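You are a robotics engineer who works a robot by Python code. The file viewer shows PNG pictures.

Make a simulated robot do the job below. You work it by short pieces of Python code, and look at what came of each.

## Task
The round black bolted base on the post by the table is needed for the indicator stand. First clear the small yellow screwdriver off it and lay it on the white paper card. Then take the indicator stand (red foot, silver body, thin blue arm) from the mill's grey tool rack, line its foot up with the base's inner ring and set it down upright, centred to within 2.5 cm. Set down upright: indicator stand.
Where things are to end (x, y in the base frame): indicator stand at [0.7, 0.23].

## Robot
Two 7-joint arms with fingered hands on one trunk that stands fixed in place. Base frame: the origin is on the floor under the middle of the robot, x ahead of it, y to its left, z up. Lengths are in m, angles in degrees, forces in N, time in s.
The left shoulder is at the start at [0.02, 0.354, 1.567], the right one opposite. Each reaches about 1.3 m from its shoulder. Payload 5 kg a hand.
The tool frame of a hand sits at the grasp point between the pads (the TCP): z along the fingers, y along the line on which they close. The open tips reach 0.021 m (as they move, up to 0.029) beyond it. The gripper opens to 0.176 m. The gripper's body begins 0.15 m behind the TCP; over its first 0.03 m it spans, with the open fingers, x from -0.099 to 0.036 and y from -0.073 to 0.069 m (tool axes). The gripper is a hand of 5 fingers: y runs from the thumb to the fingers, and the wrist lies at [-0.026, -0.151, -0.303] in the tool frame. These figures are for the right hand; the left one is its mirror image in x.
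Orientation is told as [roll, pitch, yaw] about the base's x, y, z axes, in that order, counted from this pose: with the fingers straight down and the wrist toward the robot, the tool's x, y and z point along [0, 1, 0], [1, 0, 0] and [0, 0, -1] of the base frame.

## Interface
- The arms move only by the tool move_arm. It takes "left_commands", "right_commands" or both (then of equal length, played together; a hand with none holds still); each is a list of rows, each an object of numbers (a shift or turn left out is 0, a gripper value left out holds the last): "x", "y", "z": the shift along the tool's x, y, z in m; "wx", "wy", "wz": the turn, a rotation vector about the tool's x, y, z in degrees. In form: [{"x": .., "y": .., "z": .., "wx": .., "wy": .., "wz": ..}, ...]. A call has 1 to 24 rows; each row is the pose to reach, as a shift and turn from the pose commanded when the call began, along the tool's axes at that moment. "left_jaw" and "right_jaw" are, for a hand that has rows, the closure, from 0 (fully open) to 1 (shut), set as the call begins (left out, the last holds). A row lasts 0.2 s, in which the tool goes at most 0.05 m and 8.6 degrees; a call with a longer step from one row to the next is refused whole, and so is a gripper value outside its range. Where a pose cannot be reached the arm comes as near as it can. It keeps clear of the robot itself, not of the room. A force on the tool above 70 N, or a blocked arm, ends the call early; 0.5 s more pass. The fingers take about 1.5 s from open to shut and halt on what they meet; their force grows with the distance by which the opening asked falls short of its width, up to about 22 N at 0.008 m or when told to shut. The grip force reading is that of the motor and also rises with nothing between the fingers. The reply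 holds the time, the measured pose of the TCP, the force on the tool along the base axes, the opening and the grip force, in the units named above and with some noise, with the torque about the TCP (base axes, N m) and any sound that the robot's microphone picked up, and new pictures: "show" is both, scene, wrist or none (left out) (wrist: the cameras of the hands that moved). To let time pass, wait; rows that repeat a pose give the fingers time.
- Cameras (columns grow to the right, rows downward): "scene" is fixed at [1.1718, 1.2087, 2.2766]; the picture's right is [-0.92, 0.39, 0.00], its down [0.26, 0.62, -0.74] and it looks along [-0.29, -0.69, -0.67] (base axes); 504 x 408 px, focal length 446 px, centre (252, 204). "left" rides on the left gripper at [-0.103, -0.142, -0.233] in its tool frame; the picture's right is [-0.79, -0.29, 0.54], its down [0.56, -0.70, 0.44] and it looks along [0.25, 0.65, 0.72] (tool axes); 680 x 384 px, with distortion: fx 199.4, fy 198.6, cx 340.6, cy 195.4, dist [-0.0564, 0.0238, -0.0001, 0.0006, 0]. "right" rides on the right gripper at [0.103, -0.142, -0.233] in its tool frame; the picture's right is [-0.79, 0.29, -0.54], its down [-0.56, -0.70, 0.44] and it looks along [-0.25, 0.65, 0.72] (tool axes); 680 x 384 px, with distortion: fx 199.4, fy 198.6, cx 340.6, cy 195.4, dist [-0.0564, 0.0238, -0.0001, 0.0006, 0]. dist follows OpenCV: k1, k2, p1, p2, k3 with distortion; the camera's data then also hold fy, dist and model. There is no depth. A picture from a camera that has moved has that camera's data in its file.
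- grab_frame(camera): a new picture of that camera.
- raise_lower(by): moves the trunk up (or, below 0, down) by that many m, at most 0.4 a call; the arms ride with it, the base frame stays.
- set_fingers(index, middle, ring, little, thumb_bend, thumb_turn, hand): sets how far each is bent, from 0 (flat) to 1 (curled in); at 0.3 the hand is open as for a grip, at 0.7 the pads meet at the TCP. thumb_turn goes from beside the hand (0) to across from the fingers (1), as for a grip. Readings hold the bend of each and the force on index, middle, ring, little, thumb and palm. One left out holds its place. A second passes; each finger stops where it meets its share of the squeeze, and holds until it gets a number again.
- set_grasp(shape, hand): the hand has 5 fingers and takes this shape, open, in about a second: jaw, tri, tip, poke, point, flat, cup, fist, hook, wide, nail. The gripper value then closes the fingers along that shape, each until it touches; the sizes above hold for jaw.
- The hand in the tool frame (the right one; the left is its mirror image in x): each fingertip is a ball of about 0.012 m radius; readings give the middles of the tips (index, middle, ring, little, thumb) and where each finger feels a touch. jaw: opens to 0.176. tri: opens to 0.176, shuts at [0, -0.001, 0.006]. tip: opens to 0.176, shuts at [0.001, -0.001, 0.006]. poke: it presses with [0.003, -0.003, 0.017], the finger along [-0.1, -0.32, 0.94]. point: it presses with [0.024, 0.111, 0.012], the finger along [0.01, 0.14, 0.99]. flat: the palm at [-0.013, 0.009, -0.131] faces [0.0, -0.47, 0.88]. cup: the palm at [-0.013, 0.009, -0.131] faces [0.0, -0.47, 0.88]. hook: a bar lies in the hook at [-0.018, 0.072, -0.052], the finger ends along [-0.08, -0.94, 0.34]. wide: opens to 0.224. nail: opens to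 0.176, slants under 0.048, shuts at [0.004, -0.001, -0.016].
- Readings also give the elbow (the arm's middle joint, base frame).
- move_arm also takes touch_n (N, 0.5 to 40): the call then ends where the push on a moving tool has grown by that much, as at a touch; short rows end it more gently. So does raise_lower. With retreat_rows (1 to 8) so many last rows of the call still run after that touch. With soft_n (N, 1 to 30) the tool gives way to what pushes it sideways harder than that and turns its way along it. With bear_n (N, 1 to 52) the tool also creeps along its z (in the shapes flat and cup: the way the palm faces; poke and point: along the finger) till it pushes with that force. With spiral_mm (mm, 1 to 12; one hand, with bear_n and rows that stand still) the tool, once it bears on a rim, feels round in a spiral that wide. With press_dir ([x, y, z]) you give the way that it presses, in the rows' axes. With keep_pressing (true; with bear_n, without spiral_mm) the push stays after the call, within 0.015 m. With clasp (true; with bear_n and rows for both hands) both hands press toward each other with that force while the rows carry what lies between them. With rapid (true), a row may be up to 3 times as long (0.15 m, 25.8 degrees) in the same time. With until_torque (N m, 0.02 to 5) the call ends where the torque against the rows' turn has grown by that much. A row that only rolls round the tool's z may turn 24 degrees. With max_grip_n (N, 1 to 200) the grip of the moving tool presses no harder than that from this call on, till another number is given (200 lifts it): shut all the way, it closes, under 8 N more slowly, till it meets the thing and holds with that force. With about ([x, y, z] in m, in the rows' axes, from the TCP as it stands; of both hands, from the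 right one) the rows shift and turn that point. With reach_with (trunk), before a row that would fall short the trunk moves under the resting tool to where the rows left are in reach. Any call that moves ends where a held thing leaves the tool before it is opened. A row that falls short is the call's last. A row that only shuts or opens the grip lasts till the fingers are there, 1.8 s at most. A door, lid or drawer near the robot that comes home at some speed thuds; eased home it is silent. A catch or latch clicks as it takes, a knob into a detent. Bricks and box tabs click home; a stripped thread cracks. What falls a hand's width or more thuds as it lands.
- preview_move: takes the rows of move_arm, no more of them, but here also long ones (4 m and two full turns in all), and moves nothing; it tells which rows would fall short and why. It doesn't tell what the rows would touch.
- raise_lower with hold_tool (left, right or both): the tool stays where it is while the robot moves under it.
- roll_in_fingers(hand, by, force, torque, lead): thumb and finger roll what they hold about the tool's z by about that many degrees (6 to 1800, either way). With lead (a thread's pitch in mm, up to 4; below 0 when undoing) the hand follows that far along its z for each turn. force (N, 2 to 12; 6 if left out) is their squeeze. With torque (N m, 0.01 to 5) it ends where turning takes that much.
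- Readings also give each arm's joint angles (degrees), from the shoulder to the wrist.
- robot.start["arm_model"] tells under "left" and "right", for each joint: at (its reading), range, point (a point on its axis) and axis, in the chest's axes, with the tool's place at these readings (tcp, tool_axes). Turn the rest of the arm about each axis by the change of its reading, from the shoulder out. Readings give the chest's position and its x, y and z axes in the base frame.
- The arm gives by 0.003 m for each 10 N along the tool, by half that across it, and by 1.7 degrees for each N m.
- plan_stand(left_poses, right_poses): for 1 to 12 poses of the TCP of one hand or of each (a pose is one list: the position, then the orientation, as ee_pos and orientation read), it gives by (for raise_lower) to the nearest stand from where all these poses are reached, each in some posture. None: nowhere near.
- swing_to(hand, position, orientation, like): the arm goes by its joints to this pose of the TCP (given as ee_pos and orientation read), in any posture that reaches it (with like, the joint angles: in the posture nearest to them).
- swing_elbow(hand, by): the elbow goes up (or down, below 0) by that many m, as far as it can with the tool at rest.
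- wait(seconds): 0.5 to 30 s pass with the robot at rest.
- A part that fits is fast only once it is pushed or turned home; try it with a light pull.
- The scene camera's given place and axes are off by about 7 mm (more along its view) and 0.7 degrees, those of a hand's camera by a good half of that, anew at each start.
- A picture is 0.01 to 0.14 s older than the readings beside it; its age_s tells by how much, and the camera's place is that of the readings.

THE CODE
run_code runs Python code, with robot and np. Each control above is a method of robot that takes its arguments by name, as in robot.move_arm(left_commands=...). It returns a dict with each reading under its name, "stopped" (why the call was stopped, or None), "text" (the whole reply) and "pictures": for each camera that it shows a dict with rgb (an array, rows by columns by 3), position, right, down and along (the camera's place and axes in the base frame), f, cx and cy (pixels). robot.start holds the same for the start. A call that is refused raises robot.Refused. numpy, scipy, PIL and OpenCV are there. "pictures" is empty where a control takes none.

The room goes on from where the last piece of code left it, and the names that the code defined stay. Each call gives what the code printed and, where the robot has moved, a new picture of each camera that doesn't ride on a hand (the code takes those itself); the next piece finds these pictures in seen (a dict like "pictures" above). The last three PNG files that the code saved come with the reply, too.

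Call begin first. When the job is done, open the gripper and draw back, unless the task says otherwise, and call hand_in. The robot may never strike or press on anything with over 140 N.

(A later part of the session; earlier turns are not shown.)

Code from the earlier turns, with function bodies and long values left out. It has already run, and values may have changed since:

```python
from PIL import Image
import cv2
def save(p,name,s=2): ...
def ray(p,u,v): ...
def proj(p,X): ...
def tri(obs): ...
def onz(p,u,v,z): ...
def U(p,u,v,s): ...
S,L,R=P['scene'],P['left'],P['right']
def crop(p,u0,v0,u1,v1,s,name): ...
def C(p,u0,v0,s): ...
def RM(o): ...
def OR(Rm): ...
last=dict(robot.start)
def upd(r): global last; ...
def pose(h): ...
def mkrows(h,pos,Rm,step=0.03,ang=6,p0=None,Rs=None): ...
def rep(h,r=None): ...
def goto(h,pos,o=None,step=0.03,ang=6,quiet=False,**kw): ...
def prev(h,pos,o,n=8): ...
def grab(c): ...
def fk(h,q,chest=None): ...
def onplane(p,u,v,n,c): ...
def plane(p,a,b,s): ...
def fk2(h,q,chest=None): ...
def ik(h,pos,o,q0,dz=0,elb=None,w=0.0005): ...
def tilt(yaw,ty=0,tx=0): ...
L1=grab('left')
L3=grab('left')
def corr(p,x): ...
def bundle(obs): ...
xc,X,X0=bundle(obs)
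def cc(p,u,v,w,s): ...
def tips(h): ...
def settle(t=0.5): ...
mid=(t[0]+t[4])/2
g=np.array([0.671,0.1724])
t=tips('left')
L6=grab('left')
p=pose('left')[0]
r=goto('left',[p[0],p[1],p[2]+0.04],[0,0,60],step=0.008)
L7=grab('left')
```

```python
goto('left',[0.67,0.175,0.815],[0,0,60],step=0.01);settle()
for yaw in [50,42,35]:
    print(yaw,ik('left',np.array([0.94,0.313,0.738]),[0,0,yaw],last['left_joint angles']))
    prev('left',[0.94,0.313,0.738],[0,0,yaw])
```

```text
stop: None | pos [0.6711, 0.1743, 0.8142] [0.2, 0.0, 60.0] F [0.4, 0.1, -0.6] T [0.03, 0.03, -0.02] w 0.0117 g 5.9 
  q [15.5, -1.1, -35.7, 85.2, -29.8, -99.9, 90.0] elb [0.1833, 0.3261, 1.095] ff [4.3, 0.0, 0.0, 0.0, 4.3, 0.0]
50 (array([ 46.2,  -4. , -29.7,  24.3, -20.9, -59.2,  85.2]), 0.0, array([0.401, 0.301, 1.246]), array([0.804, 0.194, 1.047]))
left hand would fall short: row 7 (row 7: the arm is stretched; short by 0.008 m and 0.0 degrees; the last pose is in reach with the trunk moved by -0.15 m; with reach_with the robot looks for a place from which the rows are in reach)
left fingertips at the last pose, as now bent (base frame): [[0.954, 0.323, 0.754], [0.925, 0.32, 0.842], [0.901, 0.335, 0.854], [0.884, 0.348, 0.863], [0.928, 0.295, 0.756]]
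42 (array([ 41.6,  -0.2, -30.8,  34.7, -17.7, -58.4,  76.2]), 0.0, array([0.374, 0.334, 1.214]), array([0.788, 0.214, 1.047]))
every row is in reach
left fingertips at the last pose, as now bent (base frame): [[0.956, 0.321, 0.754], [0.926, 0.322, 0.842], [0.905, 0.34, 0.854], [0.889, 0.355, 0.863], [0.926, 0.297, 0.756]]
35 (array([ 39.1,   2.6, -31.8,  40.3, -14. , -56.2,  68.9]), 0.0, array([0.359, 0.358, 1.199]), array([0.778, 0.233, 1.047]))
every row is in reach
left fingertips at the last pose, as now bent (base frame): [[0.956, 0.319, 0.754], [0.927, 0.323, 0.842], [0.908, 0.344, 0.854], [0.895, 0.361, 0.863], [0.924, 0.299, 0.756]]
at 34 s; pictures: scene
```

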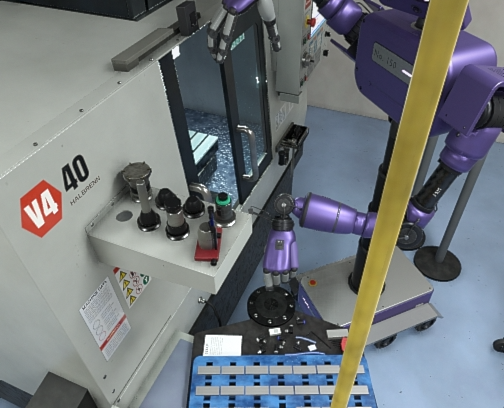

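```python
goto('left',[0.938,0.314,0.815],[0,0,40],step=0.02);settle()
goto('left',[0.938,0.314,0.77],[0,0,40],step=0.008,touch_n=3);settle()
L8=grab('left');save(L8,'left.png',2);crop(L8,280,160,420,300,7,'a.png')
```

```text
stop: None | pos [0.9367, 0.3139, 0.8148] [0.4, 0.3, 39.8] F [-0.4, 0.7, 0.5] T [0.0, -0.11, 0.0] w 0.0117 g 5.9 
  q [38.5, 5.2, -29.9, 52.9, -12.2, -68.9, 67.5] elb [0.3557, 0.3802, 1.1967] ff [4.4, 0.0, 0.1, 0.0, 4.3, 0.0]
stop: None | pos [0.9396, 0.3143, 0.7719] [0.1, -0.2, 40.0] F [-0.8, -0.4, -0.1] T [0.03, -0.05, 0.0] w 0.0117 g 6.1 
  q [39.7, 3.4, -30.4, 44.5, -14.2, -62.5, 70.6] elb [0.3626, 0.3656, 1.2032] ff [4.3, 0.1, 0.0, 0.1, 4.3, 0.0]
at 40 s; pictures: scene, left.png, a.png
```

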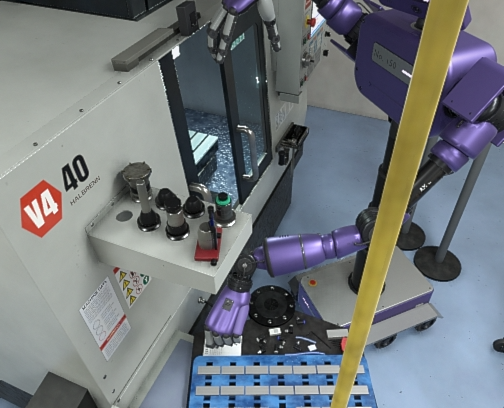

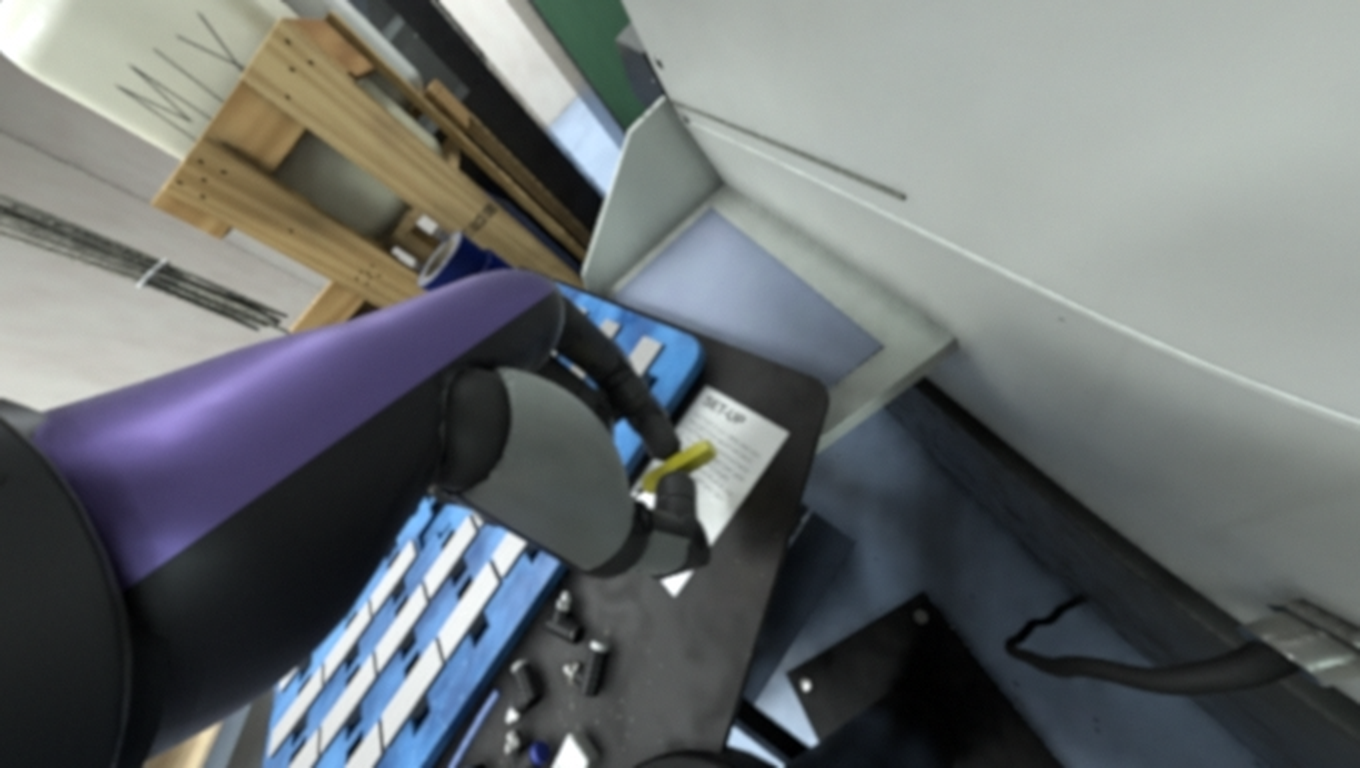

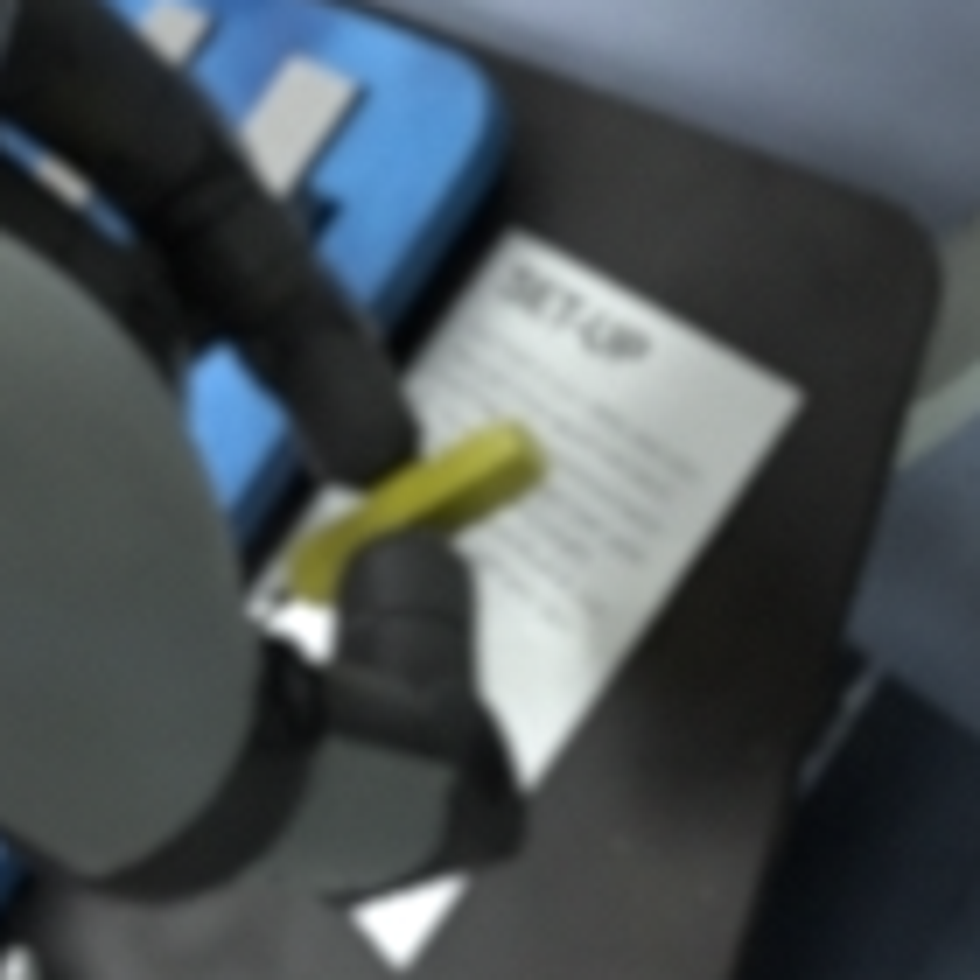

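```python
Lc=corr(L8,xc)
print([onz(*U(Lc,u,v,2),0.741).round(4) for u,v in [(789,434),(674,597),(707,385)]])
goto('left',[0.942,0.313,0.732],[0,0,40],step=0.002,touch_n=2.5);settle();rep('left')
```

```text
[array([0.9871, 0.2544, 0.741 ]), array([0.8579, 0.3128, 0.741 ]), array([1.0259, 0.3378, 0.741 ])]
stop: stopped in row 19 (left hand): the force on the tool changed by as much as was asked; the commanded pose now lies on the row's line, as far along as the tool got | pos [0.9403, 0.3128, 0.7387] [0.0, 0.3, 40.0] F [-0.5, -0.8, 5.0] T [0.0, 0.0, 0.0] w 0.0129 g 5.5 
  q [41.6, 1.6, -30.5, 35.9, -15.2, -56.9, 72.8] elb [0.3736, 0.3479, 1.2111] ff [7.6, 0.0, 0.0, 0.0, 6.0, 0.0]
stop: None | pos [0.9386, 0.3146, 0.7378] [0.0, 0.4, 40.0] F [0.4, -1.1, 4.8] T [-0.1, -0.11, -0.01] w 0.0129 g 6.2 
  q [41.5, 1.6, -30.5, 36.1, -15.2, -57.0, 72.8] elb [0.3748, 0.3501, 1.2125] ff [9.1, 0.0, 0.0, 0.0, 6.1, 0.1]
at 45 s; pictures: scene
```

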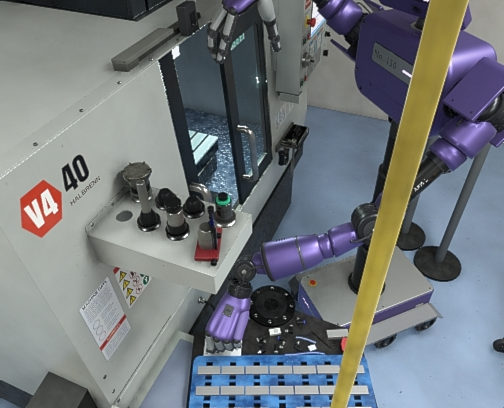

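```python
r=upd(robot.move_arm(left_commands=[{'z':-0.001}]*2));rep('left')
r=upd(robot.move_arm(left_commands=[{}]*4,left_jaw=0.83));settle();rep('left')
p=pose('left')[0]
goto('left',[p[0],p[1],0.80],[0,0,40],step=0.008);settle()
goto('left',[0.9,0.33,0.87],[0,0,25],step=0.02);settle()
L9=grab('left');save(L9,'left.png',2);crop(L9,290,160,430,300,7,'a.png')
```

```text
stop: None | pos [0.9382, 0.315, 0.7381] [0.2, 0.6, 40.2] F [-1.2, -0.3, 4.7] T [-0.01, -0.04, -0.01] w 0.0128 g 6.2 
  q [41.7, 1.5, -30.5, 35.8, -15.1, -57.3, 72.6] elb [0.3735, 0.346, 1.2133] ff [7.9, 0.0, 0.1, 0.0, 5.7, 0.0]
stop: None | pos [0.9179, 0.33, 0.7336] [3.2, 0.8, 40.2] F [8.8, -24.6, 64.8] T [0.3, -0.41, -0.72] w 0.026 g 1.0 
  q [40.6, 2.3, -30.7, 37.1, -15.1, -59.5, 71.1] elb [0.37, 0.3579, 1.2073] ff [42.1, 0.1, 0.0, 0.1, 32.8, 0.0]
stop: None | pos [0.9388, 0.3138, 0.8066] [-3.1, -0.6, 40.0] F [0.5, 0.3, -0.7] T [-0.03, 0.01, -0.02] w 0.0278 g 0.1 
  q [36.2, 5.7, -28.3, 54.9, -13.1, -65.6, 69.0] elb [0.3398, 0.386, 1.1828] ff [0.0, 0.0, 0.0, 0.0, 0.0, 0.0]
stop: None | pos [0.9003, 0.33, 0.87] [-0.3, -0.2, 24.8] F [-0.7, 1.0, -0.4] T [0.02, -0.03, 0.01] w 0.0282 g 0.1 
  q [31.6, 14.2, -29.4, 73.8, -2.3, -70.7, 51.5] elb [0.3029, 0.4592, 1.1676] ff [0.0, 0.1, 0.0, 0.1, 0.0, 0.0]
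at 55 s; pictures: scene, left.png, a.png
```

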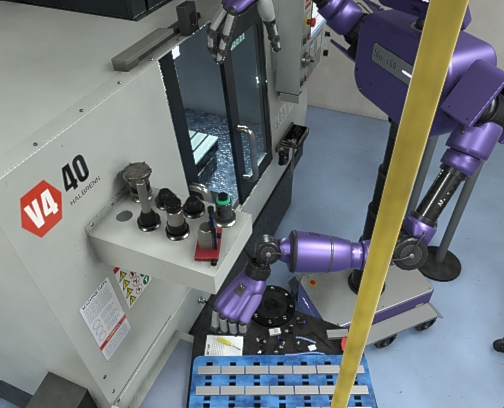

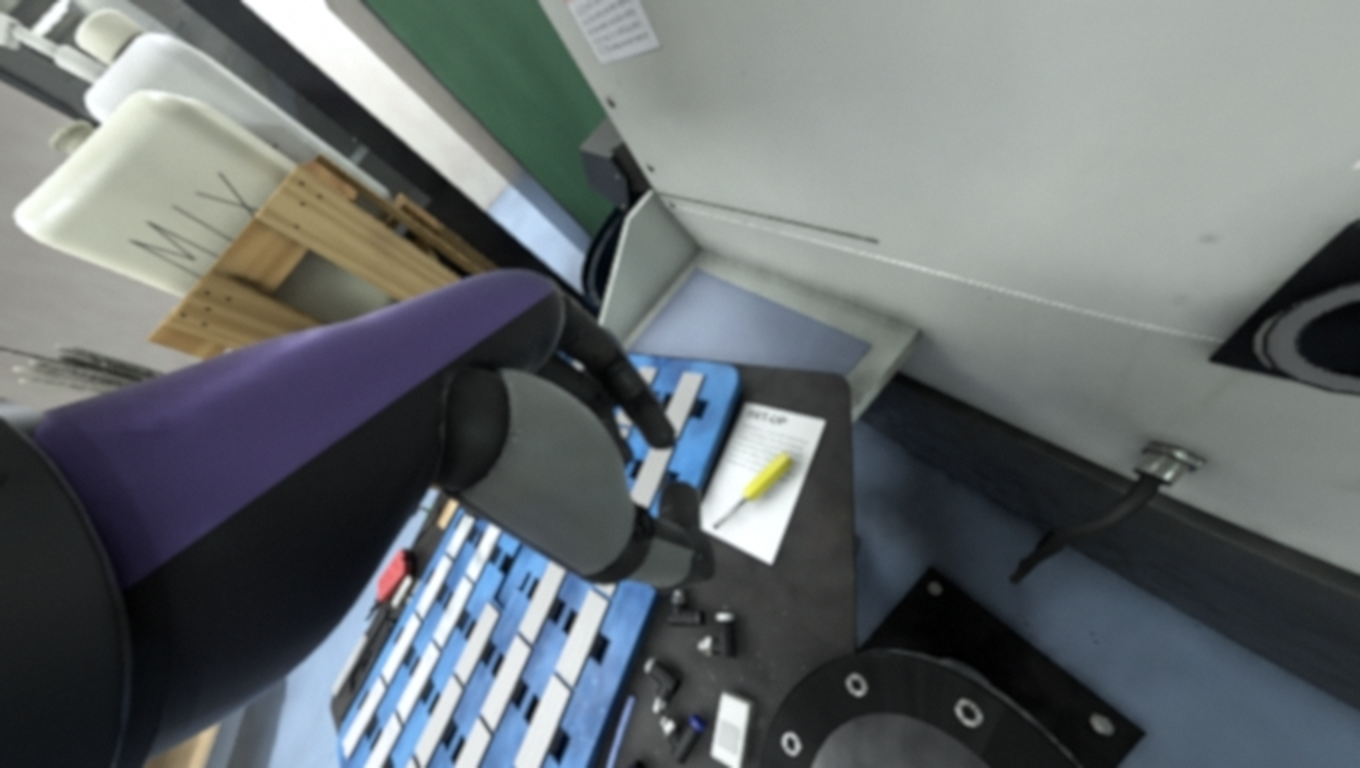

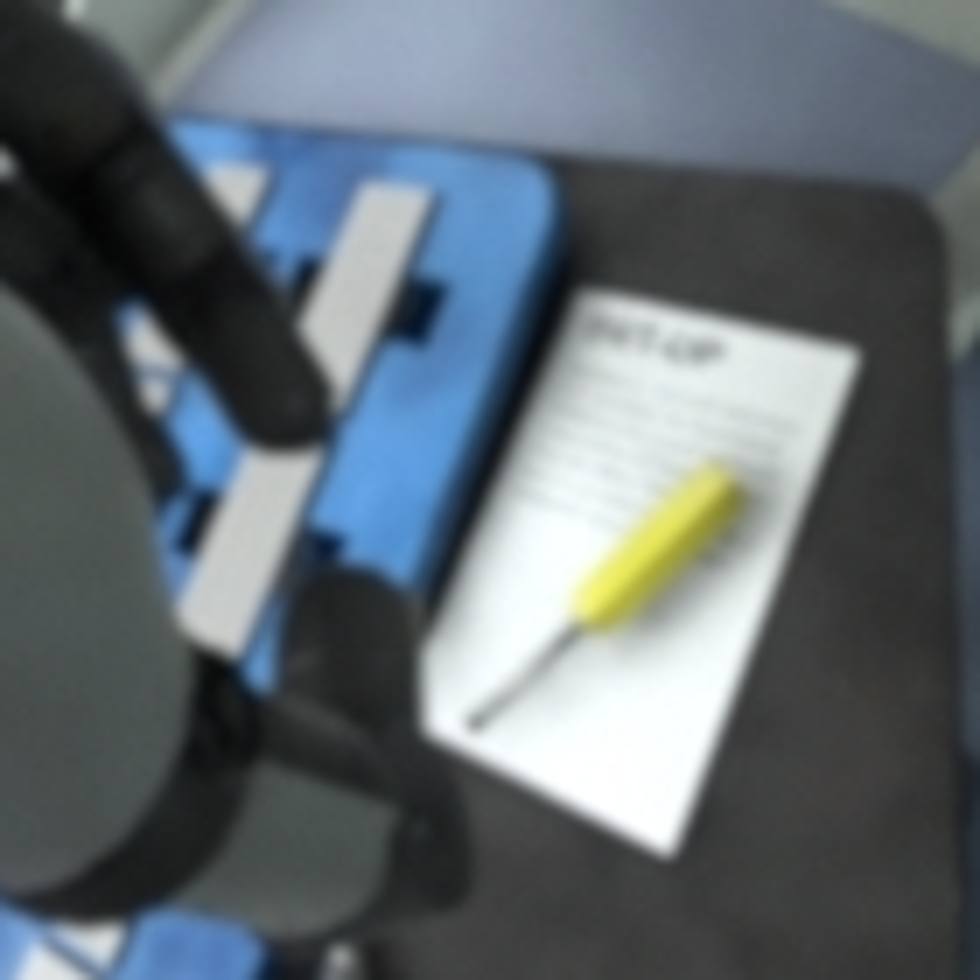

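```python
Lc=corr(L9,xc);k=C(Lc,290,160,7)
print('card',[onz(*k(u,v),0.741).round(4) for u,v in [(862,350),(672,860),(580,288)]])
print('sd',[onz(*k(u,v),0.749).round(4) for u,v in [(728,478),(585,618),(472,727)]])
goto('left',[0.62,0.42,0.98],[0,0,0],step=0.035);settle()
r=upd(robot.set_grasp(shape='jaw',hand='left'));rep('left')
for p_,o_ in [([0.62,0.65,1.3],[0,-30,0]),([0.65,0.7,1.6],[0,-30,0]),([0.75,0.7,1.6],[0,-40,-30])]:
    print(ik('left',np.array(p_),o_,last['left_joint angles']));prev('left',p_,o_)
```

```text
card [array([0.9844, 0.2573, 0.741 ]), array([0.8536, 0.3171, 0.741 ]), array([1.0227, 0.3415, 0.741 ])]
sd [array([0.9497, 0.2945, 0.749 ]), array([0.915, 0.337, 0.749]), array([0.8872, 0.3712, 0.749 ])]
stop: None | pos [0.6217, 0.4217, 0.9817] [0.0, -0.3, 0.2] F [0.0, 0.4, -0.2] T [0.02, 0.08, -0.01] w 0.0282 g 0.1 
  q [2.5, 44.6, -18.7, 123.7, 21.5, -73.1, 37.4] elb [0.0725, 0.6964, 1.2028] ff [0.1, 0.0, 0.0, 0.0, 0.0, 0.0]
stop: None | pos [0.6203, 0.4205, 0.9817] [0.0, 0.2, 0.0] F [0.0, 0.5, -0.3] T [-0.02, 0.0, -0.05] w 0.1641 g 0.0 
  q [2.9, 44.7, -18.7, 123.4, 22.4, -73.4, 37.1] elb [0.0762, 0.6971, 1.2071] ff [0.1, 0.0, 0.0, 0.1, 0.1, 0.0]
(array([-17.5,  40.1,  39.4, 134. ,  50.4, -61. ,   6.5]), 0.0, array([-0.064,  0.694,  1.208]), array([0.311, 0.678, 1.478]))
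every row is in reach
left fingertips at the last pose, as now bent (base frame): [[0.707, 0.64, 1.342], [0.707, 0.669, 1.342], [0.705, 0.698, 1.347], [0.683, 0.724, 1.37], [0.533, 0.649, 1.244]]
(array([ 23.9,  60.1,  32.5, 121.2,  64.2, -88.6,  12.7]), 0.0, array([0.142, 0.797, 1.367]), array([0.341, 0.728, 1.778]))
every row is in reach
left fingertips at the last pose, as now bent (base frame): [[0.736, 0.69, 1.642], [0.737, 0.719, 1.642], [0.734, 0.748, 1.647], [0.713, 0.774, 1.671], [0.562, 0.7, 1.544]]
(array([ 39.4,  50.2,  25.6,  92. ,  85.5, -84.5, -27.1]), 0.0, array([0.24 , 0.748, 1.35 ]), array([0.473, 0.892, 1.722]))
every row is in reach
left fingertips at the last pose, as now bent (base frame): [[0.812, 0.652, 1.657], [0.827, 0.677, 1.657], [0.838, 0.703, 1.662], [0.829, 0.738, 1.681], [0.683, 0.737, 1.53]]
at 58 s; pictures: scene
```

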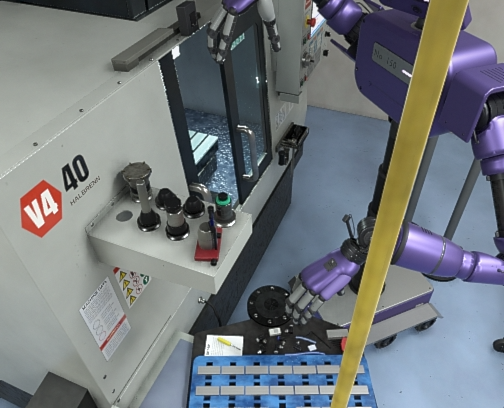

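```python
print('pendant',tri([U(corr(L3,xc),58,155,2),U(corr(L1,xc),78,377,2)]))
goto('left',[0.62,0.65,1.3],[0,-30,0],step=0.04);settle()
goto('left',[0.68,0.68,1.58],[0,-30,0],step=0.04);settle()
M1=grab('left');save(M1,'left.png',2)
```

```text
pendant (array([1.0077, 1.0207, 1.3062]), [0.0018, 0.0018])
stop: None | pos [0.6165, 0.6508, 1.2977] [0.0, -29.9, -0.1] F [0.1, 0.0, 0.0] T [0.01, 0.03, 0.06] w 0.1708 g 0.1 
  q [-32.8, 53.8, 42.8, 134.2, 48.7, -48.2, 21.4] elb [-0.1075, 0.7733, 1.3199] ff [0.0, 0.1, 0.0, 0.1, 0.0, 0.0]
stop: None | pos [0.685, 0.6783, 1.5784] [0.0, -30.2, -0.2] F [-0.5, 0.8, 0.3] T [0.0, 0.0, -0.03] w 0.1708 g 0.0 
  q [-16.6, 80.1, 51.1, 120.7, 70.5, -62.1, 26.0] elb [0.0258, 0.852, 1.5089] ff [0.1, 0.0, 0.0, 0.0, 0.1, 0.1]
at 65 s; pictures: scene, left.png
```

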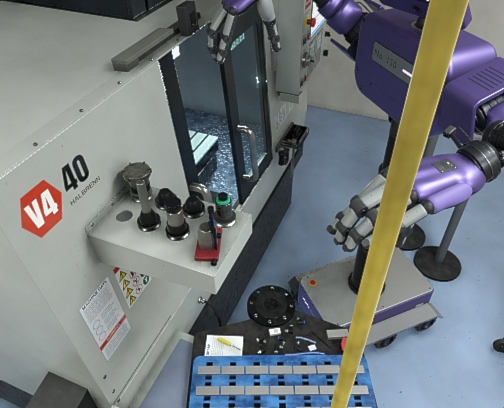

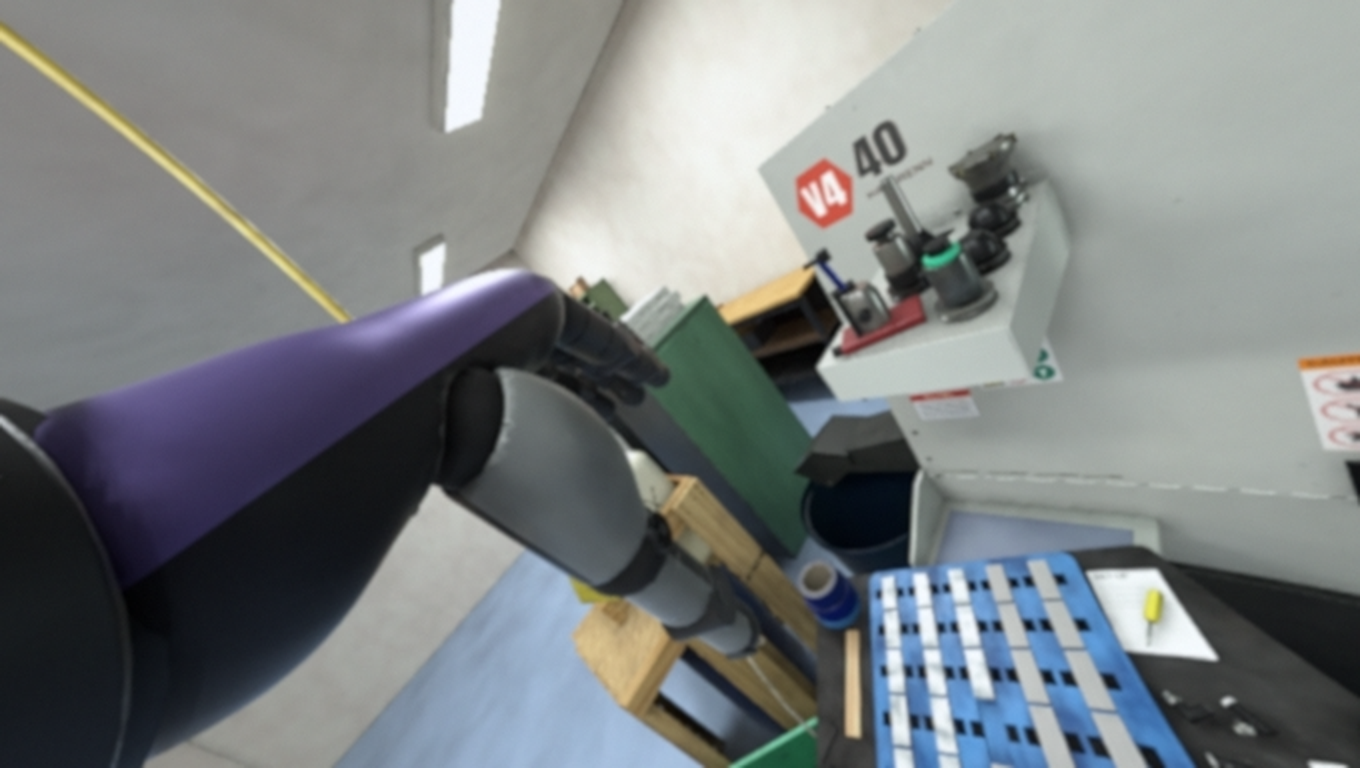

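```python
goto('left',[0.93,0.70,1.54],[0,-40,0],step=0.03);settle()
M2=grab('left')
goto('left',[1.08,0.69,1.52],[0,-40,0],step=0.025);settle()
M3=grab('left')
goto('left',[1.03,0.66,1.60],[0,-10,-10],step=0.025);settle()
M4=grab('left')
def zoom(p,Xw,w,s,name=None):
    u,v=proj(corr(p,xc),Xw)[0];u0=int(np.clip(u-w,0,680-2*w));v0=int(np.clip(v-w,0,384-2*w))
    crop(p,u0,v0,u0+2*w,v0+2*w,s,name);print(name,u0,v0,s);return C(p,u0,v0,s)
k2=zoom(M2,[0.98,0.45,1.5],70,8,'a.png');k3=zoom(M3,[0.98,0.45,1.5],110,5,'b.png');k4=zoom(M4,[0.98,0.45,1.5],80,7,'c.png')
```

```text
stop: None | pos [0.9269, 0.701, 1.5418] [0.3, -39.8, -0.2] F [-0.8, -0.5, 0.2] T [-0.04, -0.01, 0.01] w 0.1708 g 0.0 
  q [-39.6, 105.6, 42.8, 96.6, 50.2, -21.3, 53.5] elb [0.1443, 0.8285, 1.6737] ff [0.1, 0.1, 0.0, 0.0, 0.1, 0.0]
stop: None | pos [1.0813, 0.6862, 1.5201] [-0.1, -39.1, -0.3] F [0.9, -0.6, 0.7] T [0.21, 0.09, 0.25] w 0.1708 g 0.1 
  q [-54.8, 125.6, 43.7, 72.4, 52.4, -8.6, 63.0] elb [0.2892, 0.7457, 1.7243] ff [0.0, 0.1, 0.1, 0.0, 0.0, 0.0]
stop: None | pos [1.0277, 0.6617, 1.6007] [-0.4, -10.2, -10.2] F [0.3, -0.3, 0.0] T [0.02, 0.0, 0.03] w 0.1708 g 0.1 
  q [-50.6, 143.9, 34.8, 40.5, -30.8, 51.8, 155.9] elb [0.3634, 0.6298, 1.8047] ff [0.0, 0.0, 0.0, 0.1, 0.0, 0.0]
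a.png 430 79 8
b.png 460 36 5
c.png 419 115 7
at 74 s; pictures: scene, a.png, b.png, c.png
```

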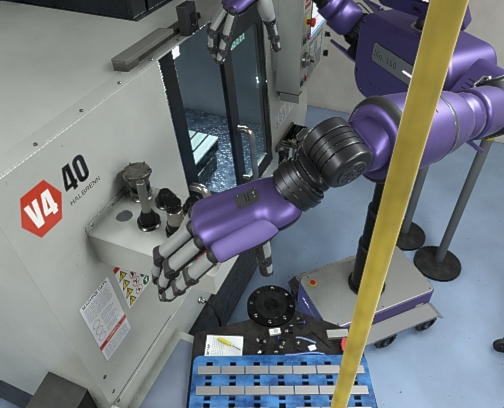

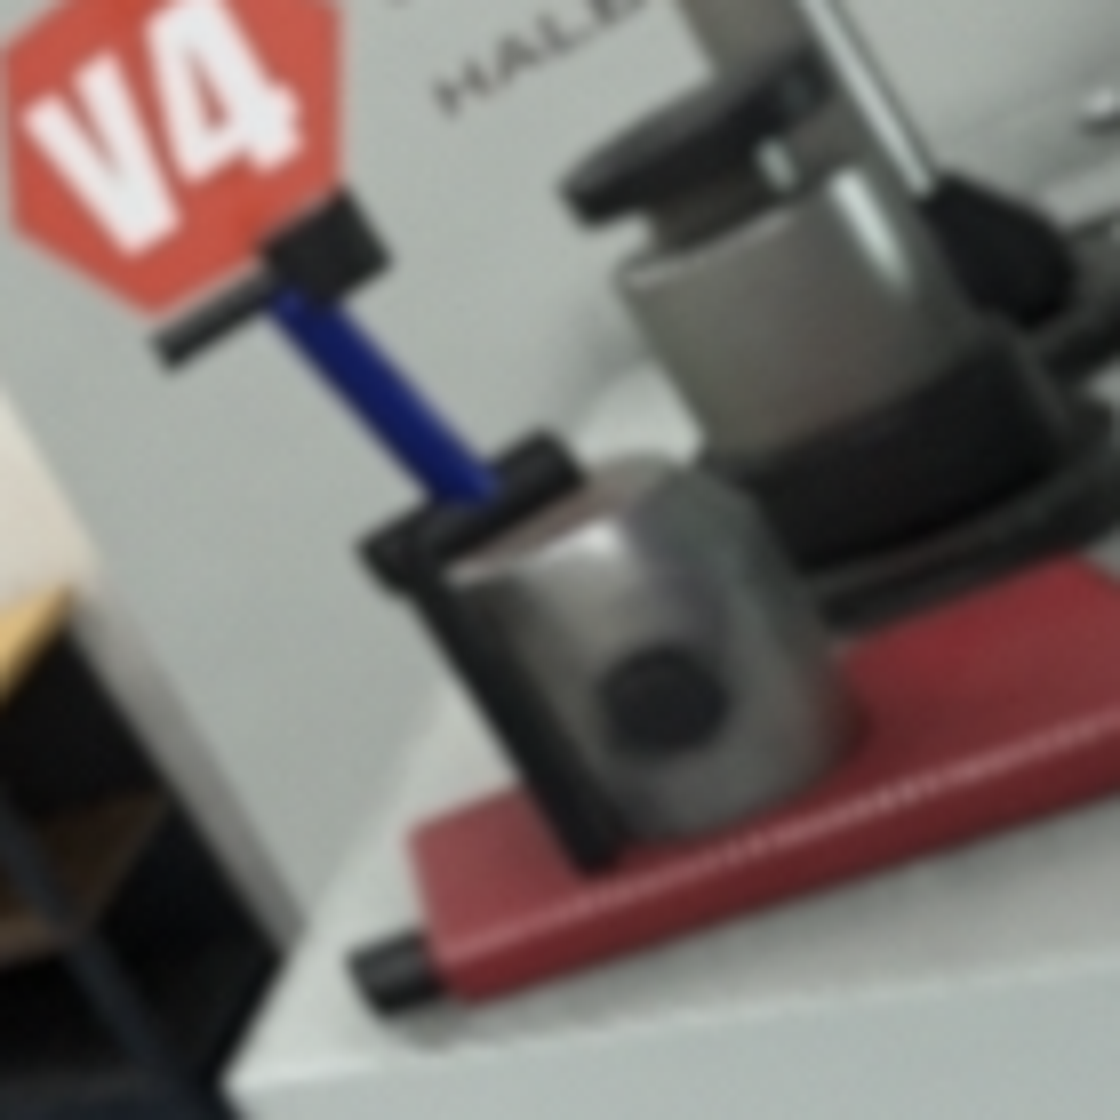

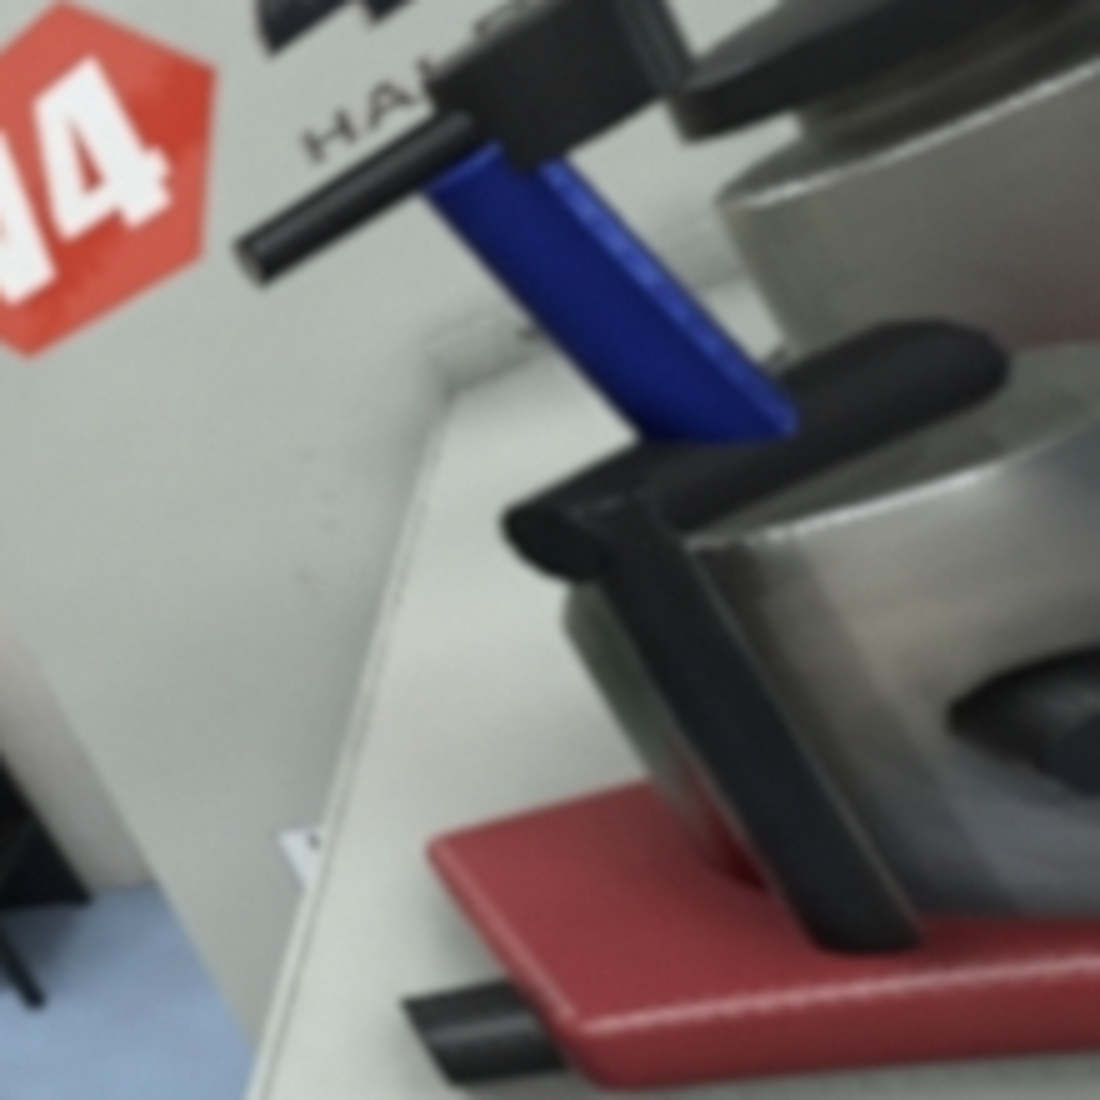

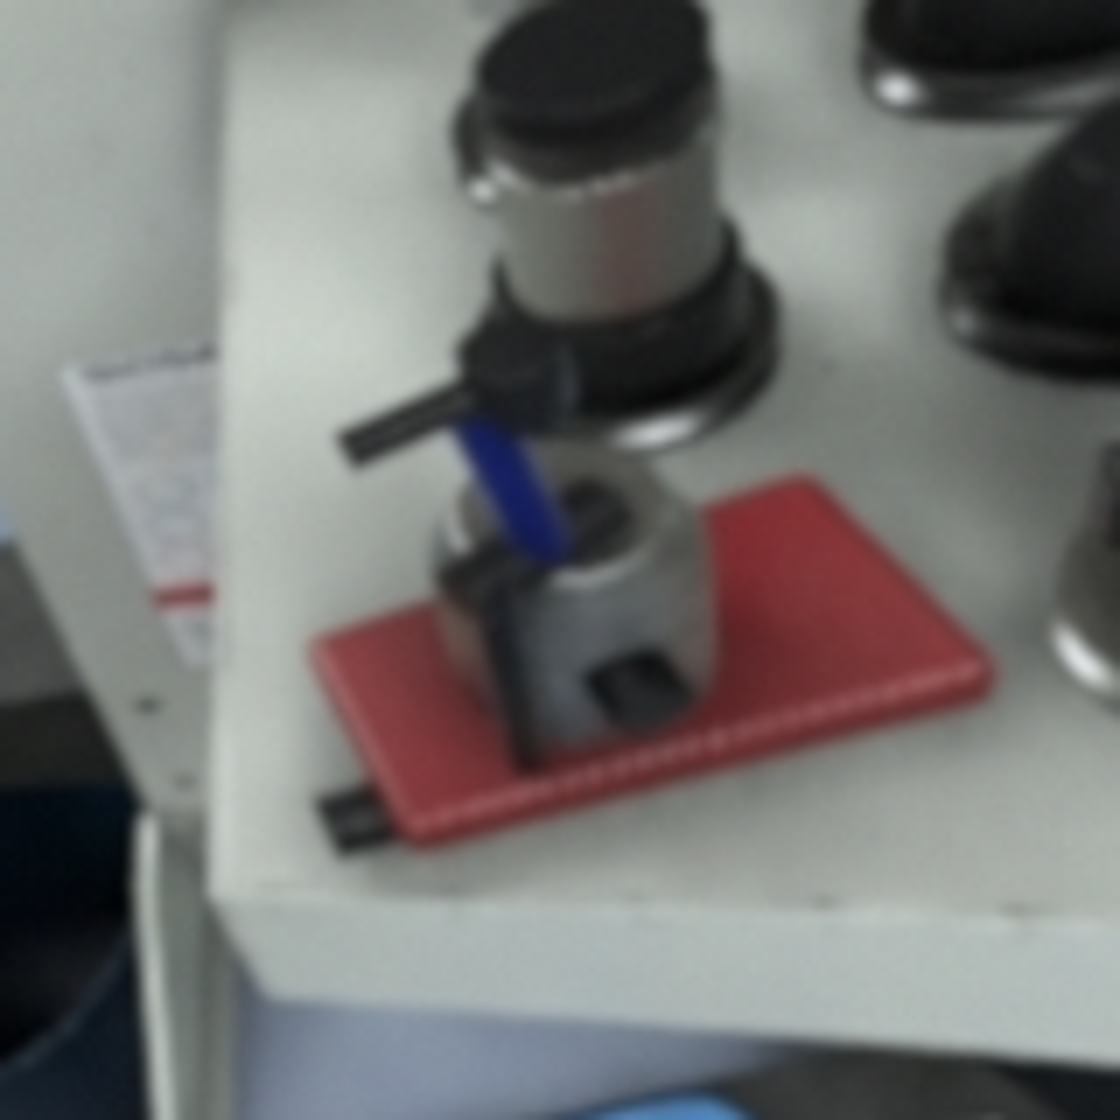

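```python
def T3(*obs): return tri([(corr(p,xc) if 'dist' in p and p is not R else p,u,v) for p,u,v in obs])
pts=dict(A=T3(k2(440,952),k3(580,1025),k4(415,825)),B=T3(k2(410,838),k3(435,848),k4(317,648)),C=T3(k2(1065,557),k4(805,478)),
knob=T3(k2(665,700),k4(645,698)),rod=T3(k2(162,353),k3(250,260),k4(345,448)),block=T3(k2(325,250),k3(560,70),k4(520,375)),
post=T3(k2(600,865),k3(870,940),k4(530,765)),cylL=T3(k2(378,565),k3(545,540),k4(455,585)),cylR=T3(k2(560,455),k3(960,365),k4(605,505)),
nb=T3(k2(700,118),k4(592,50)),rackc=T3(k2(228,1085),k4(215,895)),fk=T3(k2(365,985),k3(425,1042),k4(330,828)))
for n,v in pts.items(): print(n,v)
M4c=corr(M4,xc);kk=C(M4c,419,115,7)
zf=pts['A'][0][2]
print('D',onz(*kk(988,665),zf),'C',onz(*kk(805,478),zf),'B',onz(*kk(317,648),zf),'A',onz(*kk(415,825),zf))
save(M4,'a.png',2);save(M2,'b.png',2);save(M3,'c.png',2)
```

```text
A (array([0.9799, 0.4995, 1.4491]), [0.0011, 0.0012, 0.0001])
B (array([1.0307, 0.477 , 1.4478]), [0.0011, 0.0014, 0.0003])
C (array([0.9856, 0.3814, 1.4507]), [0.0002, 0.0002])
knob (array([0.9583, 0.4576, 1.4797]), [0.0004, 0.0004])
rod (array([0.9847, 0.485 , 1.5751]), [0.0012, 0.0015, 0.001])
block (array([0.9733, 0.4589, 1.5751]), [0.0011, 0.0014, 0.0007])
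post (array([0.9731, 0.4723, 1.4517]), [0.0004, 0.0012, 0.0011])
cylL (array([0.9809, 0.4742, 1.5204]), [0.0008, 0.0012, 0.0005])
cylR (array([0.9729, 0.4445, 1.5211]), [0.0004, 0.002, 0.0017])
nb (array([1.0475, 0.3572, 1.5393]), [0.0008, 0.0008])
rackc (array([1.0038, 0.5412, 1.4337]), [0.0004, 0.0004])
fk (array([0.9947, 0.5107, 1.443 ]), [0.0005, 0.0008, 0.0004])
D [0.93595624 0.40374964 1.4491    ] C [0.98636613 0.38062928 1.4491    ] B [1.02991189 0.47775583 1.4491    ] A [0.98005223 0.49957071 1.4491    ]
at 74 s; pictures: a.png, b.png, c.png
```

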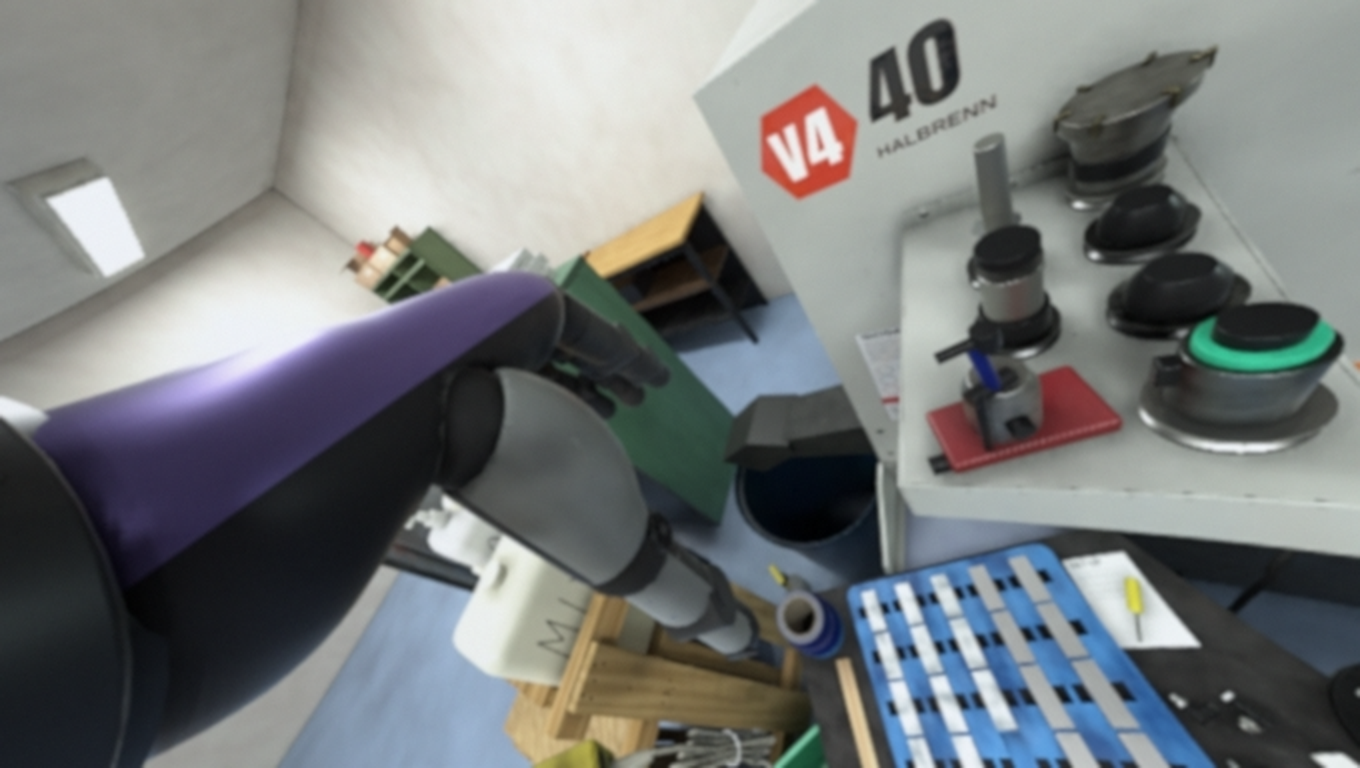

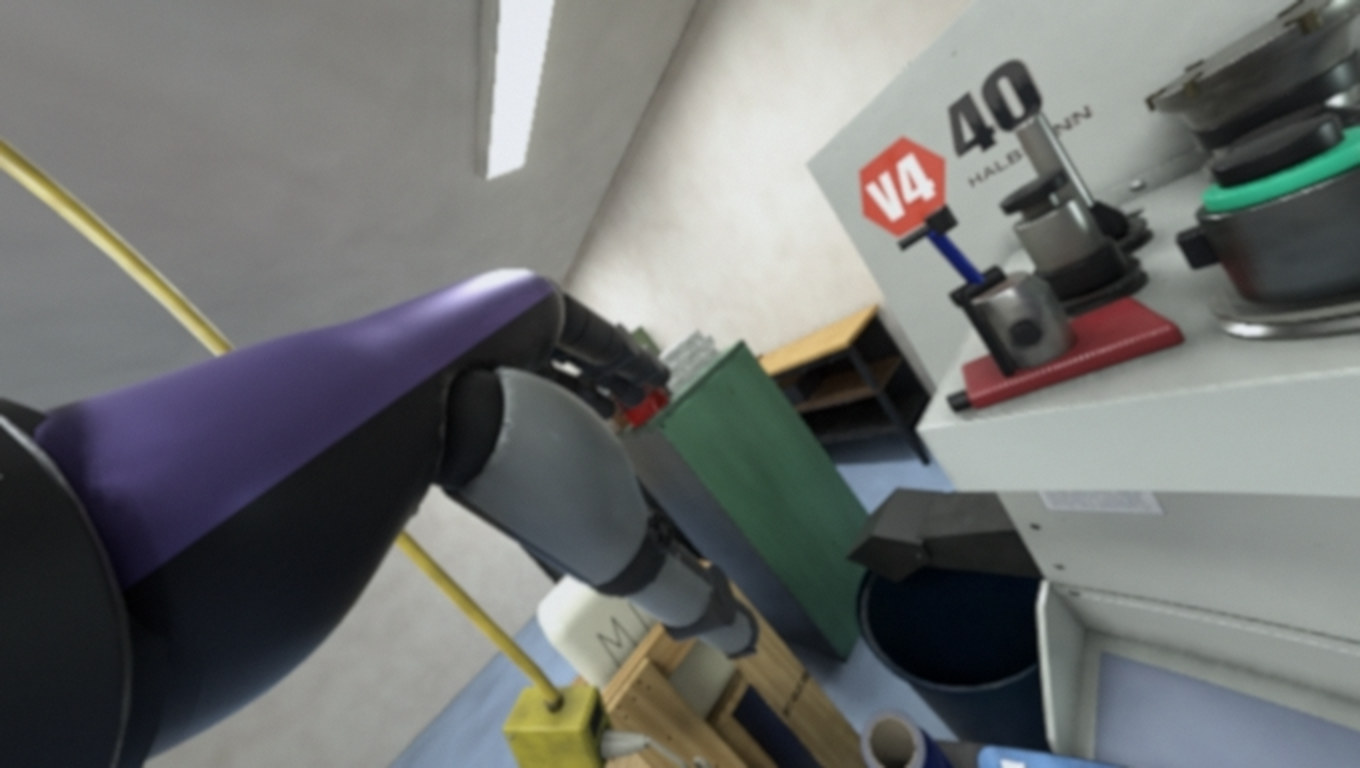

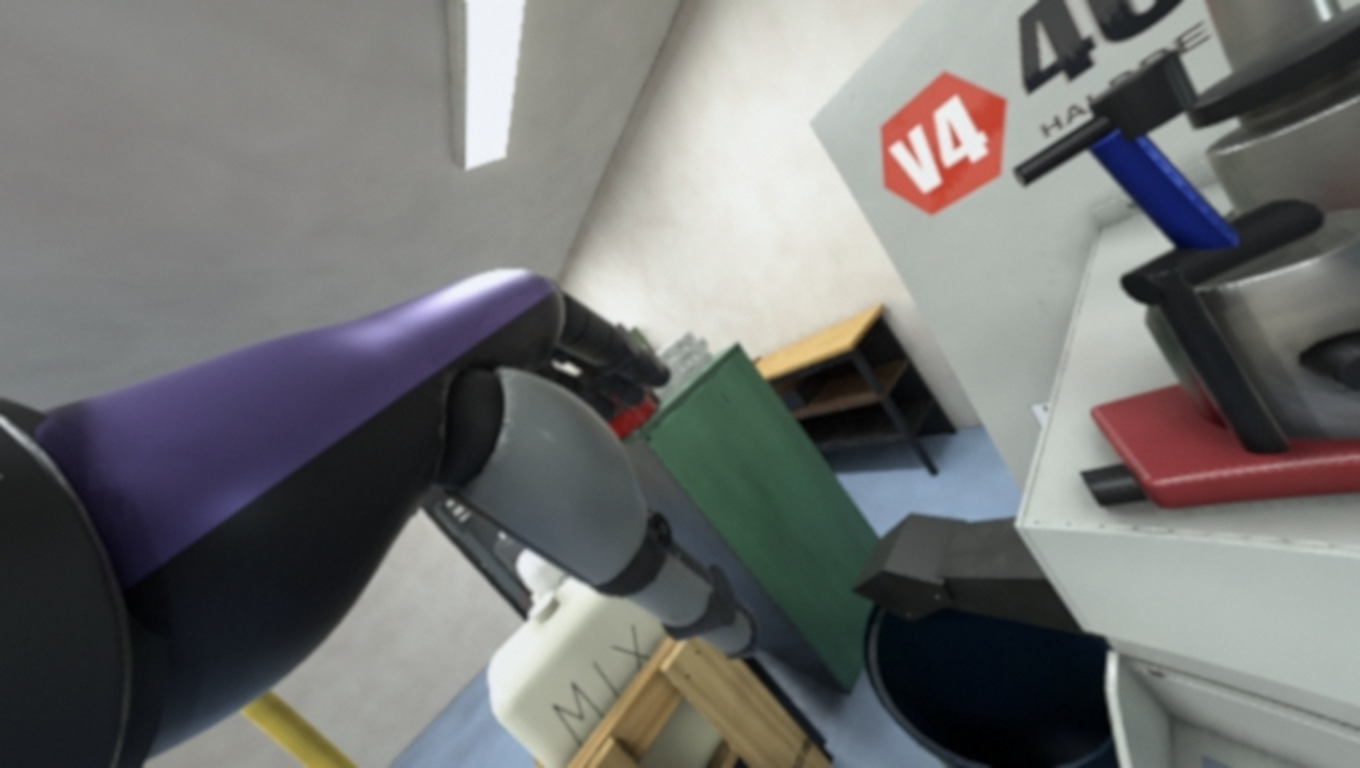

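```python
def circ(c,r,z,n=60):
    t=np.linspace(0,2*np.pi,n);return np.c_[c[0]+r*np.cos(t),c[1]+r*np.sin(t),np.full(n,z)]
def overlay(p,curves,Xw,w,s,name=None):
    u,v=proj(p,Xw)[0];H,W=p['rgb'].shape[:2];u0=int(np.clip(u-w,0,W-2*w));v0=int(np.clip(v-w,0,H-2*w))
    im=cv2.resize(p['rgb'][v0:v0+2*w,u0:u0+2*w],None,fx=s,fy=s,interpolation=cv2.INTER_CUBIC).copy()
    for cv in curves:
        q=((proj(p,cv)-[u0,v0]+.5)*s-.5).round().astype(np.int32);cv2.polylines(im,[q],False,(255,255,0),1,cv2.LINE_AA)
    if name: Image.fromarray(im).save(name)
    return im
Fc=np.array([0.983,0.4404]);uu=np.array([0.417,0.909]);vv=np.array([0.909,-0.417])
Bc=Fc+0.007*uu+0.001*vv
print('green',T3(U(M4,1266,322,2),U(M2,1275,143,2),U(M1,935,243,2)))
Gc=np.array([0.916,0.362])
cs=[circ(Bc,0.022,1.449),circ(Bc,0.022,1.5),circ(Bc,0.017,1.512),circ(Gc,0.024,1.505),circ(Gc,0.034,1.445)]
ims=[overlay(corr(M4,xc),cs,[0.96,0.41,1.49],120,4),overlay(corr(M2,xc),cs,[0.96,0.42,1.49],120,4)]
Image.fromarray(np.hstack(ims)).save('a.png')
for yaw in [32]:
  for el in [[0.4,0.75,1.3],[0.4,0.8,1.55],[0.4,0.7,1.8],[0.4,0.4,1.9]]:
    for q0 in [[90,40,-60,60,60,-80,40],[-50,140,35,40,-30,50,150]]:
        print(yaw,el,ik('left',np.r_[Bc,1.49],[0,0,yaw],q0,elb=np.array(el)))
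```

```text
green (array([0.9114, 0.3655, 1.5262]), [0.0008, 0.0027, 0.0021])
32 [0.4, 0.75, 1.3] (array([  82.9,   25.2,  -42.7,   68.7,   28.9, -105.2,   47.6]), 0.0001, array([0.482, 0.544, 1.534]), array([0.82 , 0.375, 1.799]))
32 [0.4, 0.75, 1.3] (array([-35.2, 144. ,   8.9,  89.2,  -0.2,   6.4, 169. ]), 0.2037, array([0.285, 0.643, 1.876]), array([0.7  , 0.61 , 1.676]))
32 [0.4, 0.8, 1.55] (array([ 96.3,  32.9, -71.2,  68.7,  52.2, -95.3,  59.3]), 0.0, array([0.454, 0.596, 1.624]), array([0.82 , 0.375, 1.799]))
32 [0.4, 0.8, 1.55] (array([-35.2, 144. ,   8.9,  89.2,  -0.2,   6.4, 169. ]), 0.2037, array([0.285, 0.643, 1.876]), array([0.7  , 0.61 , 1.676]))
32 [0.4, 0.7, 1.8] (array([ 117.1,   32.7, -110.1,   68.7,   78.3,  -78.2,   67.1]), 0.0, array([0.416, 0.595, 1.753]), array([0.82 , 0.375, 1.799]))
32 [0.4, 0.7, 1.8] (array([-35.2, 144. ,   8.9,  89.2,  -0.2,   6.4, 169. ]), 0.2037, array([0.285, 0.643, 1.876]), array([0.7  , 0.61 , 1.676]))
32 [0.4, 0.4, 1.9] (array([ 132.4,   22.4, -144. ,   68.6,  104.4,  -59.8,   66.7]), 0.0, array([0.387, 0.524, 1.859]), array([0.82 , 0.375, 1.799]))
32 [0.4, 0.4, 1.9] (array([-35.2, 144. ,   8.9,  89.2,  -0.2,   6.4, 169. ]), 0.2037, array([0.285, 0.643, 1.876]), array([0.7  , 0.61 , 1.676]))
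at 74 s; pictures: a.png
```

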